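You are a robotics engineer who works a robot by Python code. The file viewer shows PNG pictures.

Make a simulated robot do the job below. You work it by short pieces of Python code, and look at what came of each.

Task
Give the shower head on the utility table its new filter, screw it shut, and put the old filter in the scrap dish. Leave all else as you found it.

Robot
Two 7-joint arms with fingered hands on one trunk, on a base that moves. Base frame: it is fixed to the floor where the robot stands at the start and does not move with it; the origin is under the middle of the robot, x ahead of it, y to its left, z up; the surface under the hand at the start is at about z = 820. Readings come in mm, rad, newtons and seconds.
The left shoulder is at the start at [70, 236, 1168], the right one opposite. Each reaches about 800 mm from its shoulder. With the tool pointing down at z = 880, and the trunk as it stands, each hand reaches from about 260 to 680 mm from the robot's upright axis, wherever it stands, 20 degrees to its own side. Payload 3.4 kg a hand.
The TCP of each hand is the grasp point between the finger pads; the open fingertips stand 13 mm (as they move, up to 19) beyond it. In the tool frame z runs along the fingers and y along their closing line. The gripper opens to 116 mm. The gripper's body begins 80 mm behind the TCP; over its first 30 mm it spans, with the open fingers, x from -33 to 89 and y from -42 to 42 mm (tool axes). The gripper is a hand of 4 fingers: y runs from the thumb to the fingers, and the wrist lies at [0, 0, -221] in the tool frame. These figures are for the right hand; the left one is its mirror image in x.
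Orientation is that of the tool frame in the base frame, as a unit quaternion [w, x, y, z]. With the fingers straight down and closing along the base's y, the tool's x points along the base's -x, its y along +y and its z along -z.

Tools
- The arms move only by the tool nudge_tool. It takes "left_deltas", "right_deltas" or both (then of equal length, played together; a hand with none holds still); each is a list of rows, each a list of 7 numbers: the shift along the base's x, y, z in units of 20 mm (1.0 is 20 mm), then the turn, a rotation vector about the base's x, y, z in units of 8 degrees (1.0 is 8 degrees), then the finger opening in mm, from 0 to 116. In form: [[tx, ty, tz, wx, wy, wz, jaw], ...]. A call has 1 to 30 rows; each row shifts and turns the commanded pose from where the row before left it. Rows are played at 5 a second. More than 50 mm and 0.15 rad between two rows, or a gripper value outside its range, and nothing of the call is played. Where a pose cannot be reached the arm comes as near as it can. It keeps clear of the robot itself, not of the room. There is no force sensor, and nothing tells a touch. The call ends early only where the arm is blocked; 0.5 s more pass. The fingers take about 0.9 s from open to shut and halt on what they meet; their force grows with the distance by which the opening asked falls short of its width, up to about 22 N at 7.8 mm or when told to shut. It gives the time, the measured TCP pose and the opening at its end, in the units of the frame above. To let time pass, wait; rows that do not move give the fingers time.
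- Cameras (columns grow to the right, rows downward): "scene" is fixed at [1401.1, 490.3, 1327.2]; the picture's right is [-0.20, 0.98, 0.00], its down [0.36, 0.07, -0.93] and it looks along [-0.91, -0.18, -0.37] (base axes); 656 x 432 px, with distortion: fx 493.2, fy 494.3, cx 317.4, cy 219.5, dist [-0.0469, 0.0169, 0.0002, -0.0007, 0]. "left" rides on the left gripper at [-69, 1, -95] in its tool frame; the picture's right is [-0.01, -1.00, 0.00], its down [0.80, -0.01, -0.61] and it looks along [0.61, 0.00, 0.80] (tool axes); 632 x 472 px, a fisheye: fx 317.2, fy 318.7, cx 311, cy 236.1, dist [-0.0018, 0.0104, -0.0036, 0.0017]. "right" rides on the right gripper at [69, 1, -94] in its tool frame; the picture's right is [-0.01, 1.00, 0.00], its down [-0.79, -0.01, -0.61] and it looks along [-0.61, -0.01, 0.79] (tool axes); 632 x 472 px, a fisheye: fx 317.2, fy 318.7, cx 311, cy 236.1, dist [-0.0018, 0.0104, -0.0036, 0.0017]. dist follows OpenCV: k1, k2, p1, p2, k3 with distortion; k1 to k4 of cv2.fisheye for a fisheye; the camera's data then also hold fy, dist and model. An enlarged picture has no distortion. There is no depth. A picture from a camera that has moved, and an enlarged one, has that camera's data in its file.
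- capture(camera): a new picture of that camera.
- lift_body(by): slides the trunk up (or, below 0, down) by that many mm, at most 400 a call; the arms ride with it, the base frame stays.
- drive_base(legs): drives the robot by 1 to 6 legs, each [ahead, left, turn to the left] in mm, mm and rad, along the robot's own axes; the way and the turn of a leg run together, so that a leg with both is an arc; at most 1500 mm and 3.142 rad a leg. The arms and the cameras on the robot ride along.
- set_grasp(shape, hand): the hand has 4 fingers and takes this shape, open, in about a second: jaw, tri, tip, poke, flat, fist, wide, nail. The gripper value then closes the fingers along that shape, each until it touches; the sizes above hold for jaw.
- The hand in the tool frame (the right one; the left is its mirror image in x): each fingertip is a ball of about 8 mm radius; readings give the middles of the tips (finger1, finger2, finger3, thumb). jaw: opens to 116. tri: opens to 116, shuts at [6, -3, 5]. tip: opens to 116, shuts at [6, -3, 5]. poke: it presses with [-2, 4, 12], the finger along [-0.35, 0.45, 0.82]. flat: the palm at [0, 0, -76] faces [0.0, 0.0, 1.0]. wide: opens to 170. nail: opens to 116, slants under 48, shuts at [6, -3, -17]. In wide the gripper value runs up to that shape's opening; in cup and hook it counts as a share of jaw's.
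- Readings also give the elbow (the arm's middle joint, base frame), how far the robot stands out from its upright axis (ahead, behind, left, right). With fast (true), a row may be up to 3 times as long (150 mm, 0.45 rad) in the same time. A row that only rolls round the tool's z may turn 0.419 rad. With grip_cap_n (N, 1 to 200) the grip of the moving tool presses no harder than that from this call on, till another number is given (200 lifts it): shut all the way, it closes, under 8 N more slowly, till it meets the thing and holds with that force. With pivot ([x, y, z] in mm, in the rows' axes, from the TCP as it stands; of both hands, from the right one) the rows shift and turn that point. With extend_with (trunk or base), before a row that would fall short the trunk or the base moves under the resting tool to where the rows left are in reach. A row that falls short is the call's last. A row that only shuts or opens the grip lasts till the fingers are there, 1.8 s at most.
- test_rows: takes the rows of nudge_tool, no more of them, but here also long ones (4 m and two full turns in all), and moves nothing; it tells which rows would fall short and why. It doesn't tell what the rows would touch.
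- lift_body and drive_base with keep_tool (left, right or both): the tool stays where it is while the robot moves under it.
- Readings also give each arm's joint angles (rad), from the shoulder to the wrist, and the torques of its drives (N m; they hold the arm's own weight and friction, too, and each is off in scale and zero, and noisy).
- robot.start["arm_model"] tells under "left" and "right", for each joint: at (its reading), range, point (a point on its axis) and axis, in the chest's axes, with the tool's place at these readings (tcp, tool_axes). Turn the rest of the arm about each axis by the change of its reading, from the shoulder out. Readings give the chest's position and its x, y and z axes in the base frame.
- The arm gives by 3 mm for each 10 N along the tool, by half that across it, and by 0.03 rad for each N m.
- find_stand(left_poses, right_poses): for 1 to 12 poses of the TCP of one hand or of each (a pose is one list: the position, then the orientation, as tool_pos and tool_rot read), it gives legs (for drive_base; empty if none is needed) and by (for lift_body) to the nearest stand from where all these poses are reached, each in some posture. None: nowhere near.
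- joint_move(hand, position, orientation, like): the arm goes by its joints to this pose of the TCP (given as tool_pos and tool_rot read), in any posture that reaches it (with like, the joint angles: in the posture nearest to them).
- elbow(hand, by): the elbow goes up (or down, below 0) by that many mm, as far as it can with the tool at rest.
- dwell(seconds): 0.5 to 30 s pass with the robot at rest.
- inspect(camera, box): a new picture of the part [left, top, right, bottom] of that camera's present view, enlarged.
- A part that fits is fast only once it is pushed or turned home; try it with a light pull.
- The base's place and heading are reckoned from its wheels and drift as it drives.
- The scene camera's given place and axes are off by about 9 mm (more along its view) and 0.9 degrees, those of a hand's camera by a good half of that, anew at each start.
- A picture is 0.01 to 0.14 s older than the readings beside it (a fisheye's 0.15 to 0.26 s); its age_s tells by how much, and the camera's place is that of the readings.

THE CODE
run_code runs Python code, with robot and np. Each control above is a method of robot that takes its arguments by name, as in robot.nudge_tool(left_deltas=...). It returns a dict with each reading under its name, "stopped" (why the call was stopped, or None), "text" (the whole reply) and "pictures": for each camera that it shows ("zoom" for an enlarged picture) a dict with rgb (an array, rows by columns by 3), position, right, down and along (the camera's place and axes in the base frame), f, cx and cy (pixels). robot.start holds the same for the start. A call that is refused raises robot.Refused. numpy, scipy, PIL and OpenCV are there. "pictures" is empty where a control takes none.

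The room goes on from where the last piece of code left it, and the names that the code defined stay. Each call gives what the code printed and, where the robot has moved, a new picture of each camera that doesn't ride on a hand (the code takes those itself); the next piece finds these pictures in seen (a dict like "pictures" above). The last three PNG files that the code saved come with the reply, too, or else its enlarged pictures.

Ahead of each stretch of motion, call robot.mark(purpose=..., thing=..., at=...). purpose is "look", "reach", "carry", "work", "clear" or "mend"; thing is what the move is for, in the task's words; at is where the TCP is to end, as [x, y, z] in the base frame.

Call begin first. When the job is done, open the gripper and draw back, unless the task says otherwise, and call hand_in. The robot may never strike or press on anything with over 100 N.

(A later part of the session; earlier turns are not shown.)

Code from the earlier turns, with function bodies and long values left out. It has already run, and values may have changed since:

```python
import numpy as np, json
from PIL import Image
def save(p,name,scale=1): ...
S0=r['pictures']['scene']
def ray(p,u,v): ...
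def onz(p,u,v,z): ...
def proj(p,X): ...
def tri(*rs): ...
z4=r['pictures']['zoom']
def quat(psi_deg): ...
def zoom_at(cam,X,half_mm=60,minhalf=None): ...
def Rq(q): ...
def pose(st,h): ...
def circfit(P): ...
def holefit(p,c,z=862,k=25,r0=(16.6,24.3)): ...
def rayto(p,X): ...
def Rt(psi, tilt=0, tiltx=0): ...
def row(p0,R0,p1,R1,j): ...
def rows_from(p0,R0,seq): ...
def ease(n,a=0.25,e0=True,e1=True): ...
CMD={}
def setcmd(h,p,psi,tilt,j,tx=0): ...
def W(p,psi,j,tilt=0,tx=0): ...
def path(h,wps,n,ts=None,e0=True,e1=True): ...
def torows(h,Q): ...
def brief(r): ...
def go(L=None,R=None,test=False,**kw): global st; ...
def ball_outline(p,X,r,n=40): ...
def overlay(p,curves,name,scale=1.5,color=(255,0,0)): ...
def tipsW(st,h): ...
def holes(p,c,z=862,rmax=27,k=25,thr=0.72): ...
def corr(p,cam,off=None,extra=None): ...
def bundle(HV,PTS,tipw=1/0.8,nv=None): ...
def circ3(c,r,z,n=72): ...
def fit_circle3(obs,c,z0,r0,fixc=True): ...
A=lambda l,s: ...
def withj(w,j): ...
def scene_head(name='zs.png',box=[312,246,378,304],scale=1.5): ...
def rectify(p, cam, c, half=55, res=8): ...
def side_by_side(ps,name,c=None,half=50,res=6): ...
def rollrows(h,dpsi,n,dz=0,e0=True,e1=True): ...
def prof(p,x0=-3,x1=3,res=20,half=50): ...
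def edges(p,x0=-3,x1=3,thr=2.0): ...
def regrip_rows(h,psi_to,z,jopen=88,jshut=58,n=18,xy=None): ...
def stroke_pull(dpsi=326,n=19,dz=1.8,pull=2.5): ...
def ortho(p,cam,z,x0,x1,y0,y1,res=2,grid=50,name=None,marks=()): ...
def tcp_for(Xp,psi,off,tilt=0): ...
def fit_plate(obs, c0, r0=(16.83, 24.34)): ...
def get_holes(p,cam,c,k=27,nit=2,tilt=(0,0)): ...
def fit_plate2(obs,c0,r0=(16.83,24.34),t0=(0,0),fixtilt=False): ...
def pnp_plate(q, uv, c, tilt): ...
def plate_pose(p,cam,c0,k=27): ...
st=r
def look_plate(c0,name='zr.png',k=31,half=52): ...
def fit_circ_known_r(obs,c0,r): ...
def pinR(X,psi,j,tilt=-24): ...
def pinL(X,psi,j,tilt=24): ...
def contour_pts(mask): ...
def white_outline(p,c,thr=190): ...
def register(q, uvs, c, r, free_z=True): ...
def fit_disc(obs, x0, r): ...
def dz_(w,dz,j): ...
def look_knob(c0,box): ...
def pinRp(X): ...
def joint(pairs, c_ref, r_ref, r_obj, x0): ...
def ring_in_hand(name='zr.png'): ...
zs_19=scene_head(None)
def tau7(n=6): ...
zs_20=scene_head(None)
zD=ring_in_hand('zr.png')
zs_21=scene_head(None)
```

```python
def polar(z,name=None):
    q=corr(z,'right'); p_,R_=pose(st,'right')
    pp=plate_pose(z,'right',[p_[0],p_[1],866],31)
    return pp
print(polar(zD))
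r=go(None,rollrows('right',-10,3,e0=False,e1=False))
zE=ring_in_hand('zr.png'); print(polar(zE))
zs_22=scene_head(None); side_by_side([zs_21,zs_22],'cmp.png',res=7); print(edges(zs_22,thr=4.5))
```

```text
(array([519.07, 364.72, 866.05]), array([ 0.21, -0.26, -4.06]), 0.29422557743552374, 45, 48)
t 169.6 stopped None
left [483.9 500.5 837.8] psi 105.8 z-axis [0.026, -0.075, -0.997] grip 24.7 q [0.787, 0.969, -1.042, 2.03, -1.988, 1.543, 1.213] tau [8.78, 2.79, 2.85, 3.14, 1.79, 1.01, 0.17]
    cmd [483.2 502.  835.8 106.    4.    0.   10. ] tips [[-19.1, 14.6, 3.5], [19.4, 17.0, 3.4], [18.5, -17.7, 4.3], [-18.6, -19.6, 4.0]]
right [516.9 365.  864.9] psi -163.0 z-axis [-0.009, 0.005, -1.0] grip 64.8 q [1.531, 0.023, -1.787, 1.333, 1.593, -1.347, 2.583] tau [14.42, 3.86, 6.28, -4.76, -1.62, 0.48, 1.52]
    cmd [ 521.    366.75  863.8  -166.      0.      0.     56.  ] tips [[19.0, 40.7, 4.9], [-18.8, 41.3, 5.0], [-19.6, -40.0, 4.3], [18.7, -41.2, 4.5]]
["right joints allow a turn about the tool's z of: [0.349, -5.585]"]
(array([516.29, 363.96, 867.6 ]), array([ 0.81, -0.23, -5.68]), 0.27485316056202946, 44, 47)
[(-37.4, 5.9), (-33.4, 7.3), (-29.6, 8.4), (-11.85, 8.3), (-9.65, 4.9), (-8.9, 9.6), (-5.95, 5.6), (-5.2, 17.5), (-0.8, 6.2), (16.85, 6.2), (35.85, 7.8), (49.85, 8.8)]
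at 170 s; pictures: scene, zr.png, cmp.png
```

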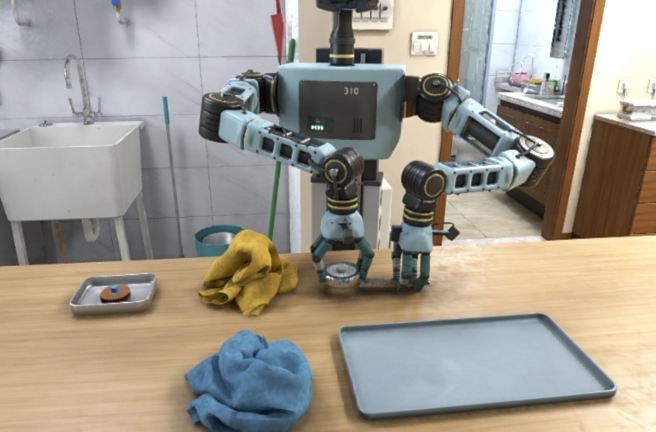

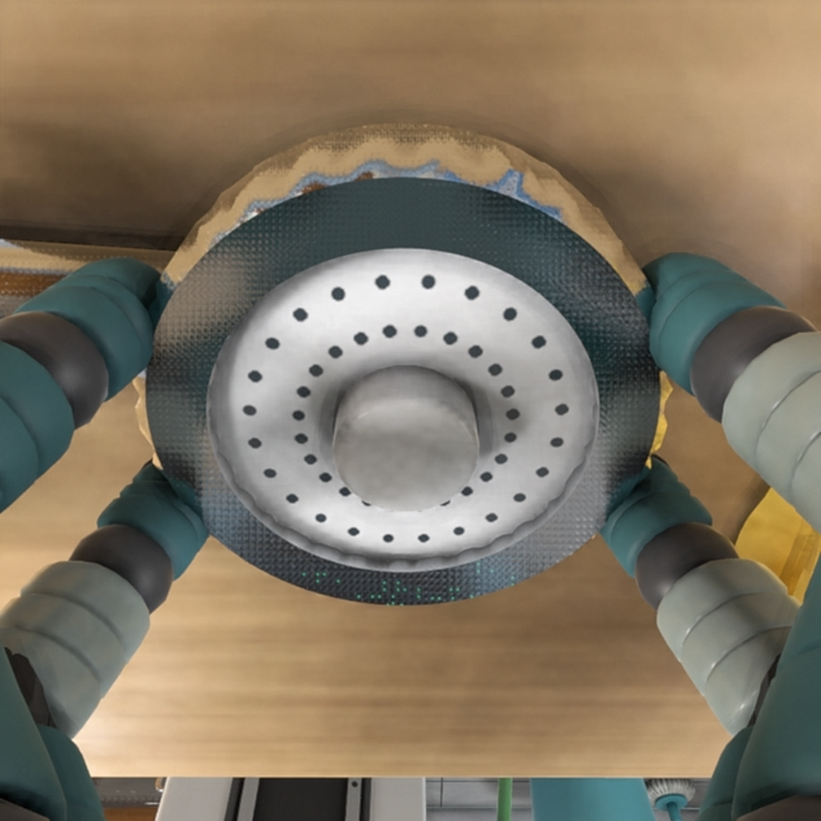

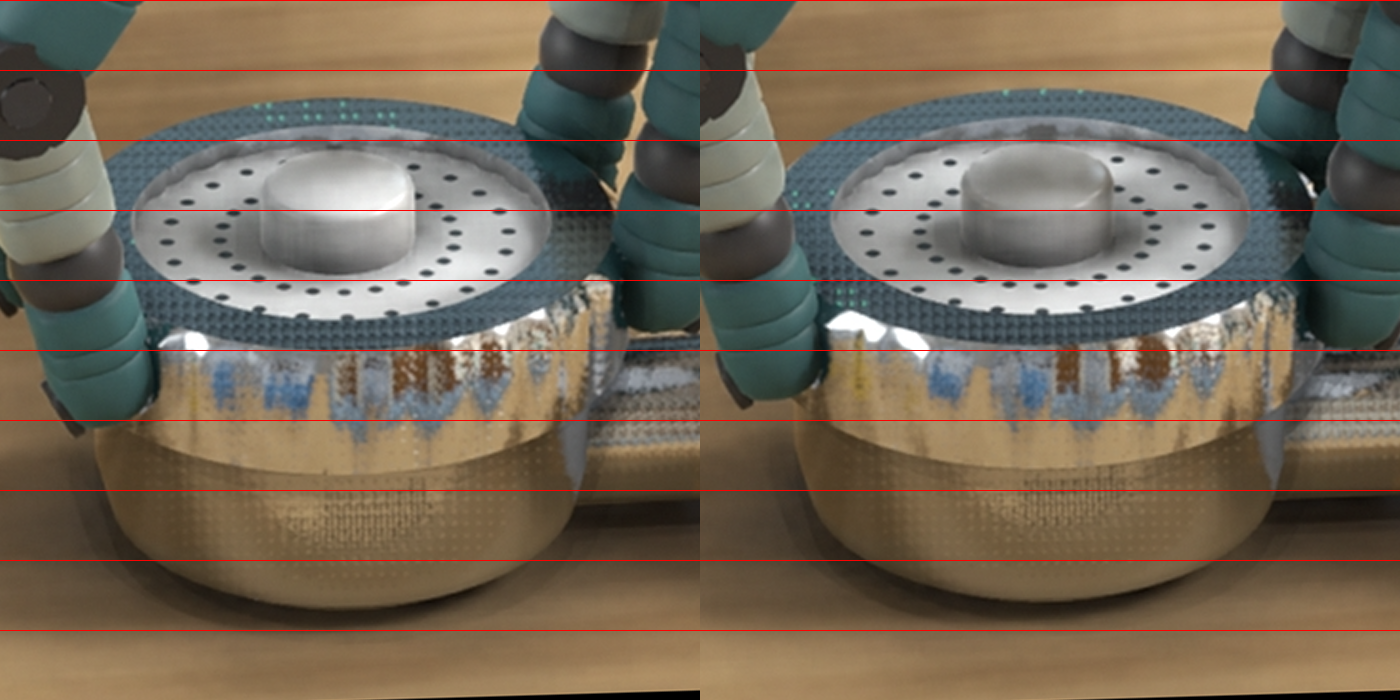

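```python
robot.mark(purpose='clear',thing='shower head',at=[470,290,1010])
c=CMD['right'].copy(); l=CMD['left'].copy()
c1=c.copy(); c1[3]=-162.5
Q0=[dz_(c1,0,64),dz_(c1,0.5,74),dz_(c1,2,86),dz_(c1,10,92)]
CMD['right']=Q0[-1]
Q1=path('right',[W([520,365,915],-160,100),W([470,290,1010],-125,116)],11,ts=[0,3,10],e0=False); CMD['right']=c
L0_=[dz_(l,0,10),dz_(l,0,10),dz_(l,0,10),dz_(l,0.5,22),dz_(l,2,32),dz_(l,7,44)]
CMD['left']=L0_[-1]
L1_=path('left',[W([482,504,885],106,70,4),W([440,570,1000],100,116,2)],9,ts=[0,3,9],e0=False); CMD['left']=l
QL=np.vstack([L0_,L1_]); QR=np.vstack([Q0,Q1])
go(QL,QR,test=True)
r=go(QL,QR)
zs_end=scene_head('zs.png',box=[310,245,440,315])
z=scene_head(None,box=[316,256,368,302]); side_by_side([z4,z],'cmp.png'); print(edges(z,thr=4.5)); print(edges(z4,thr=4.5))
print(plate_pose(z,'scene',[520,366,866],19),plate_pose(z4,'scene',[524,367,866],19))
r=robot.capture(camera='scene'); Send=r['pictures']['scene']
Image.fromarray(np.vstack([S0['rgb'][215:],Send['rgb'][215:]])).resize((1312,868),Image.LANCZOS).save('ba.png')
```

```text
left_deltas 15 max step mm 28.4 rad 0.028
right_deltas 15 max step mm 22.2 rad 0.115
every row is in reach
left fingertips at the last pose, as now bent (base frame): [[420.0, 585.0, 998.0], [425.0, 547.0, 999.0], [459.0, 553.0, 998.0], [454.0, 590.0, 997.0]]
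right fingertips at the last pose, as now bent (base frame): [[513.0, 280.0, 1006.0], [492.0, 249.0, 1006.0], [425.0, 295.0, 1006.0], [446.0, 327.0, 1007.0]]
t 173.4 stopped None
left [ 438.2  568.5 1001.1] psi 100.1 z-axis [0.003, -0.037, -0.999] grip 115.8 q [0.979, 1.272, -0.747, 2.255, -1.522, 1.836, 1.1] tau [10.86, 4.09, 5.44, -0.11, 0.07, 0.07, -0.02]
    cmd [ 440.  570. 1000.  100.    2.    0.  116.] tips [[-18.9, 66.7, 4.7], [19.5, 65.6, 4.6], [19.6, -66.1, 5.1], [-18.3, -66.0, 4.9]]
right [ 468.5  289.6 1012.6] psi -124.7 z-axis [0.003, 0.004, -1.0] grip 115.8 q [1.773, 0.368, -1.58, 1.815, 1.766, -1.583, 2.051] tau [11.26, 0.39, 6.93, -1.14, 0.01, -0.11, -0.02]
    cmd [ 470.  290. 1010. -125.    0.    0.  116.] tips [[19.3, 66.0, 5.8], [-19.5, 66.1, 5.7], [-19.1, -66.4, 4.7], [18.0, -66.4, 4.7]]
["left joints allow a turn about the tool's z of: [4.014, -1.92]", "right joints allow a turn about the tool's z of: [1.571, -5.061]"]
[(-47.9, 42.4), (-36.65, 15.3), (-32.85, 12.2), (-29.25, 15.8), (-11.55, 10.8), (-9.4, 5.6), (-8.75, 7.0), (-5.3, 12.8), (16.75, 5.8), (35.85, 6.1), (36.25, 5.3), (46.1, 27.8)]
[(-47.9, 51.1), (-33.75, 11.1), (-29.8, 6.7), (-26.9, 4.9), (-26.2, 19.5), (-16.5, 5.6), (-8.35, 15.4), (-7.0, 5.0), (-6.25, 11.6), (-5.55, 14.1), (-2.7, 7.6), (-1.95, 22.2), (20.2, 5.5), (39.45, 5.2), (46.1, 25.4)]
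(array([516.27, 365.57, 865.1 ]), array([ 0.01, -0.  , -3.59]), 0.2969950673357179, 40, 42) (array([522.79, 367.32, 865.05]), array([ 0.04, -0.01,  2.88]), 0.4334949979170706, 40, 47)
at 173 s; pictures: scene, zs.png, cmp.png, ba.png
```

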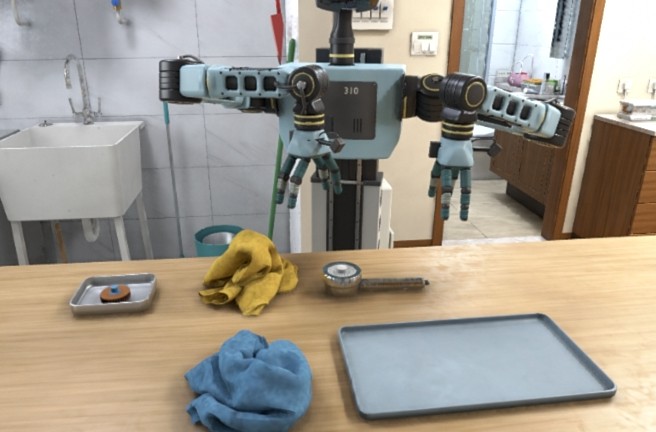

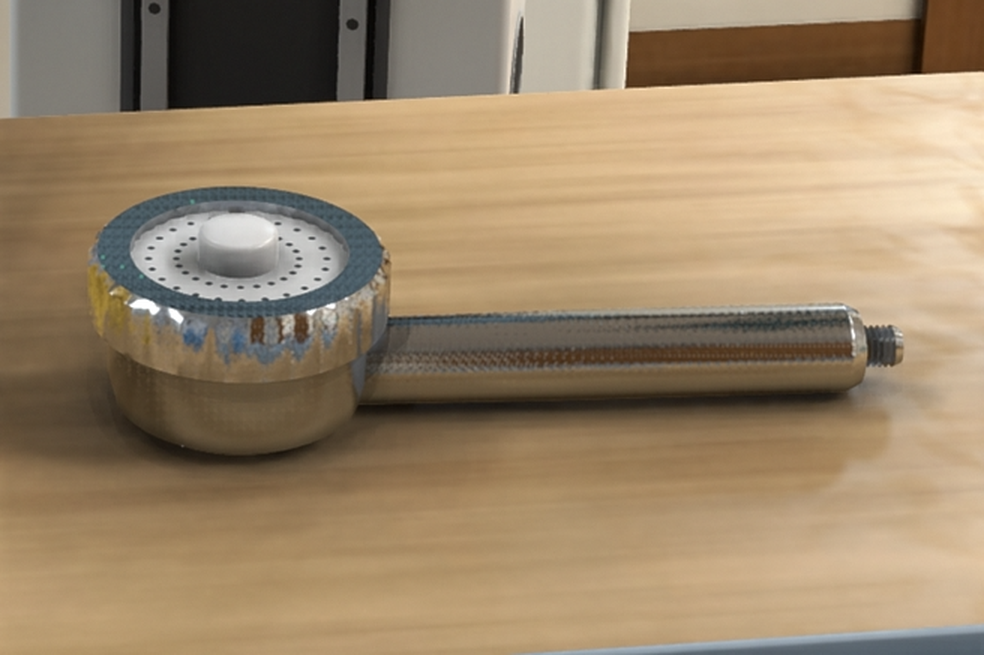

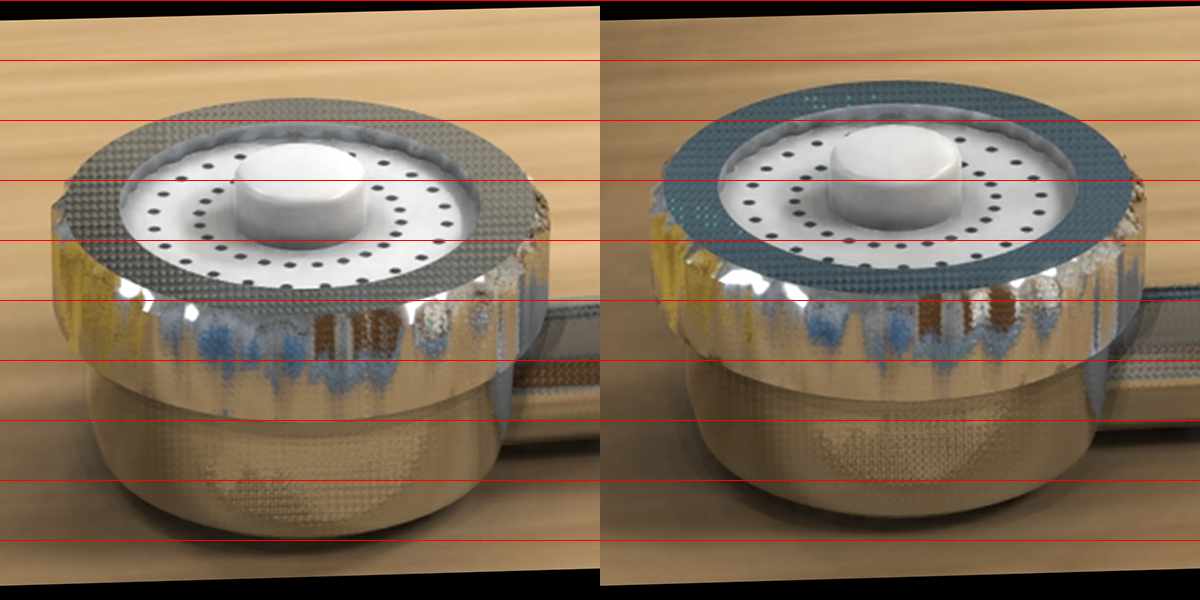

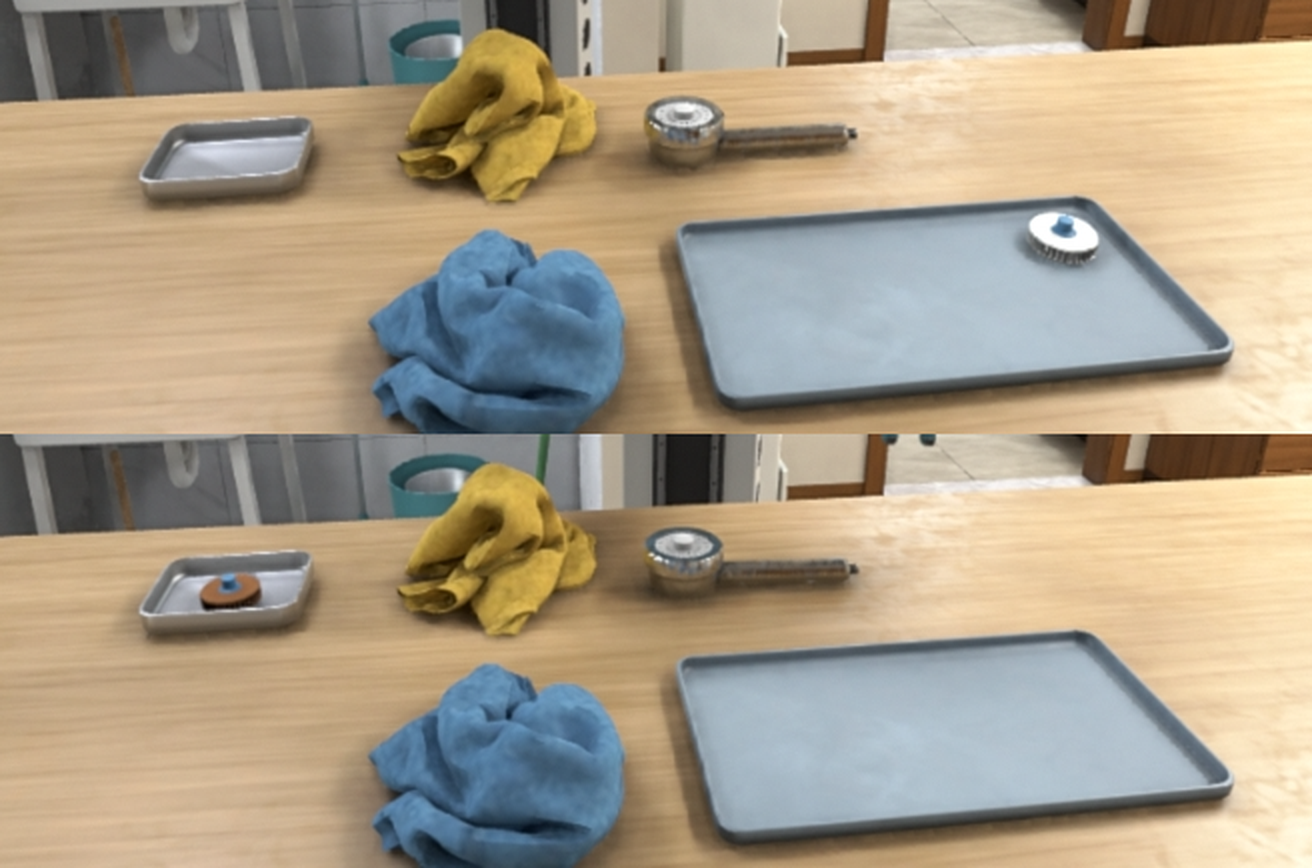

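Request:
hand_in()

```text
Handed in.
```

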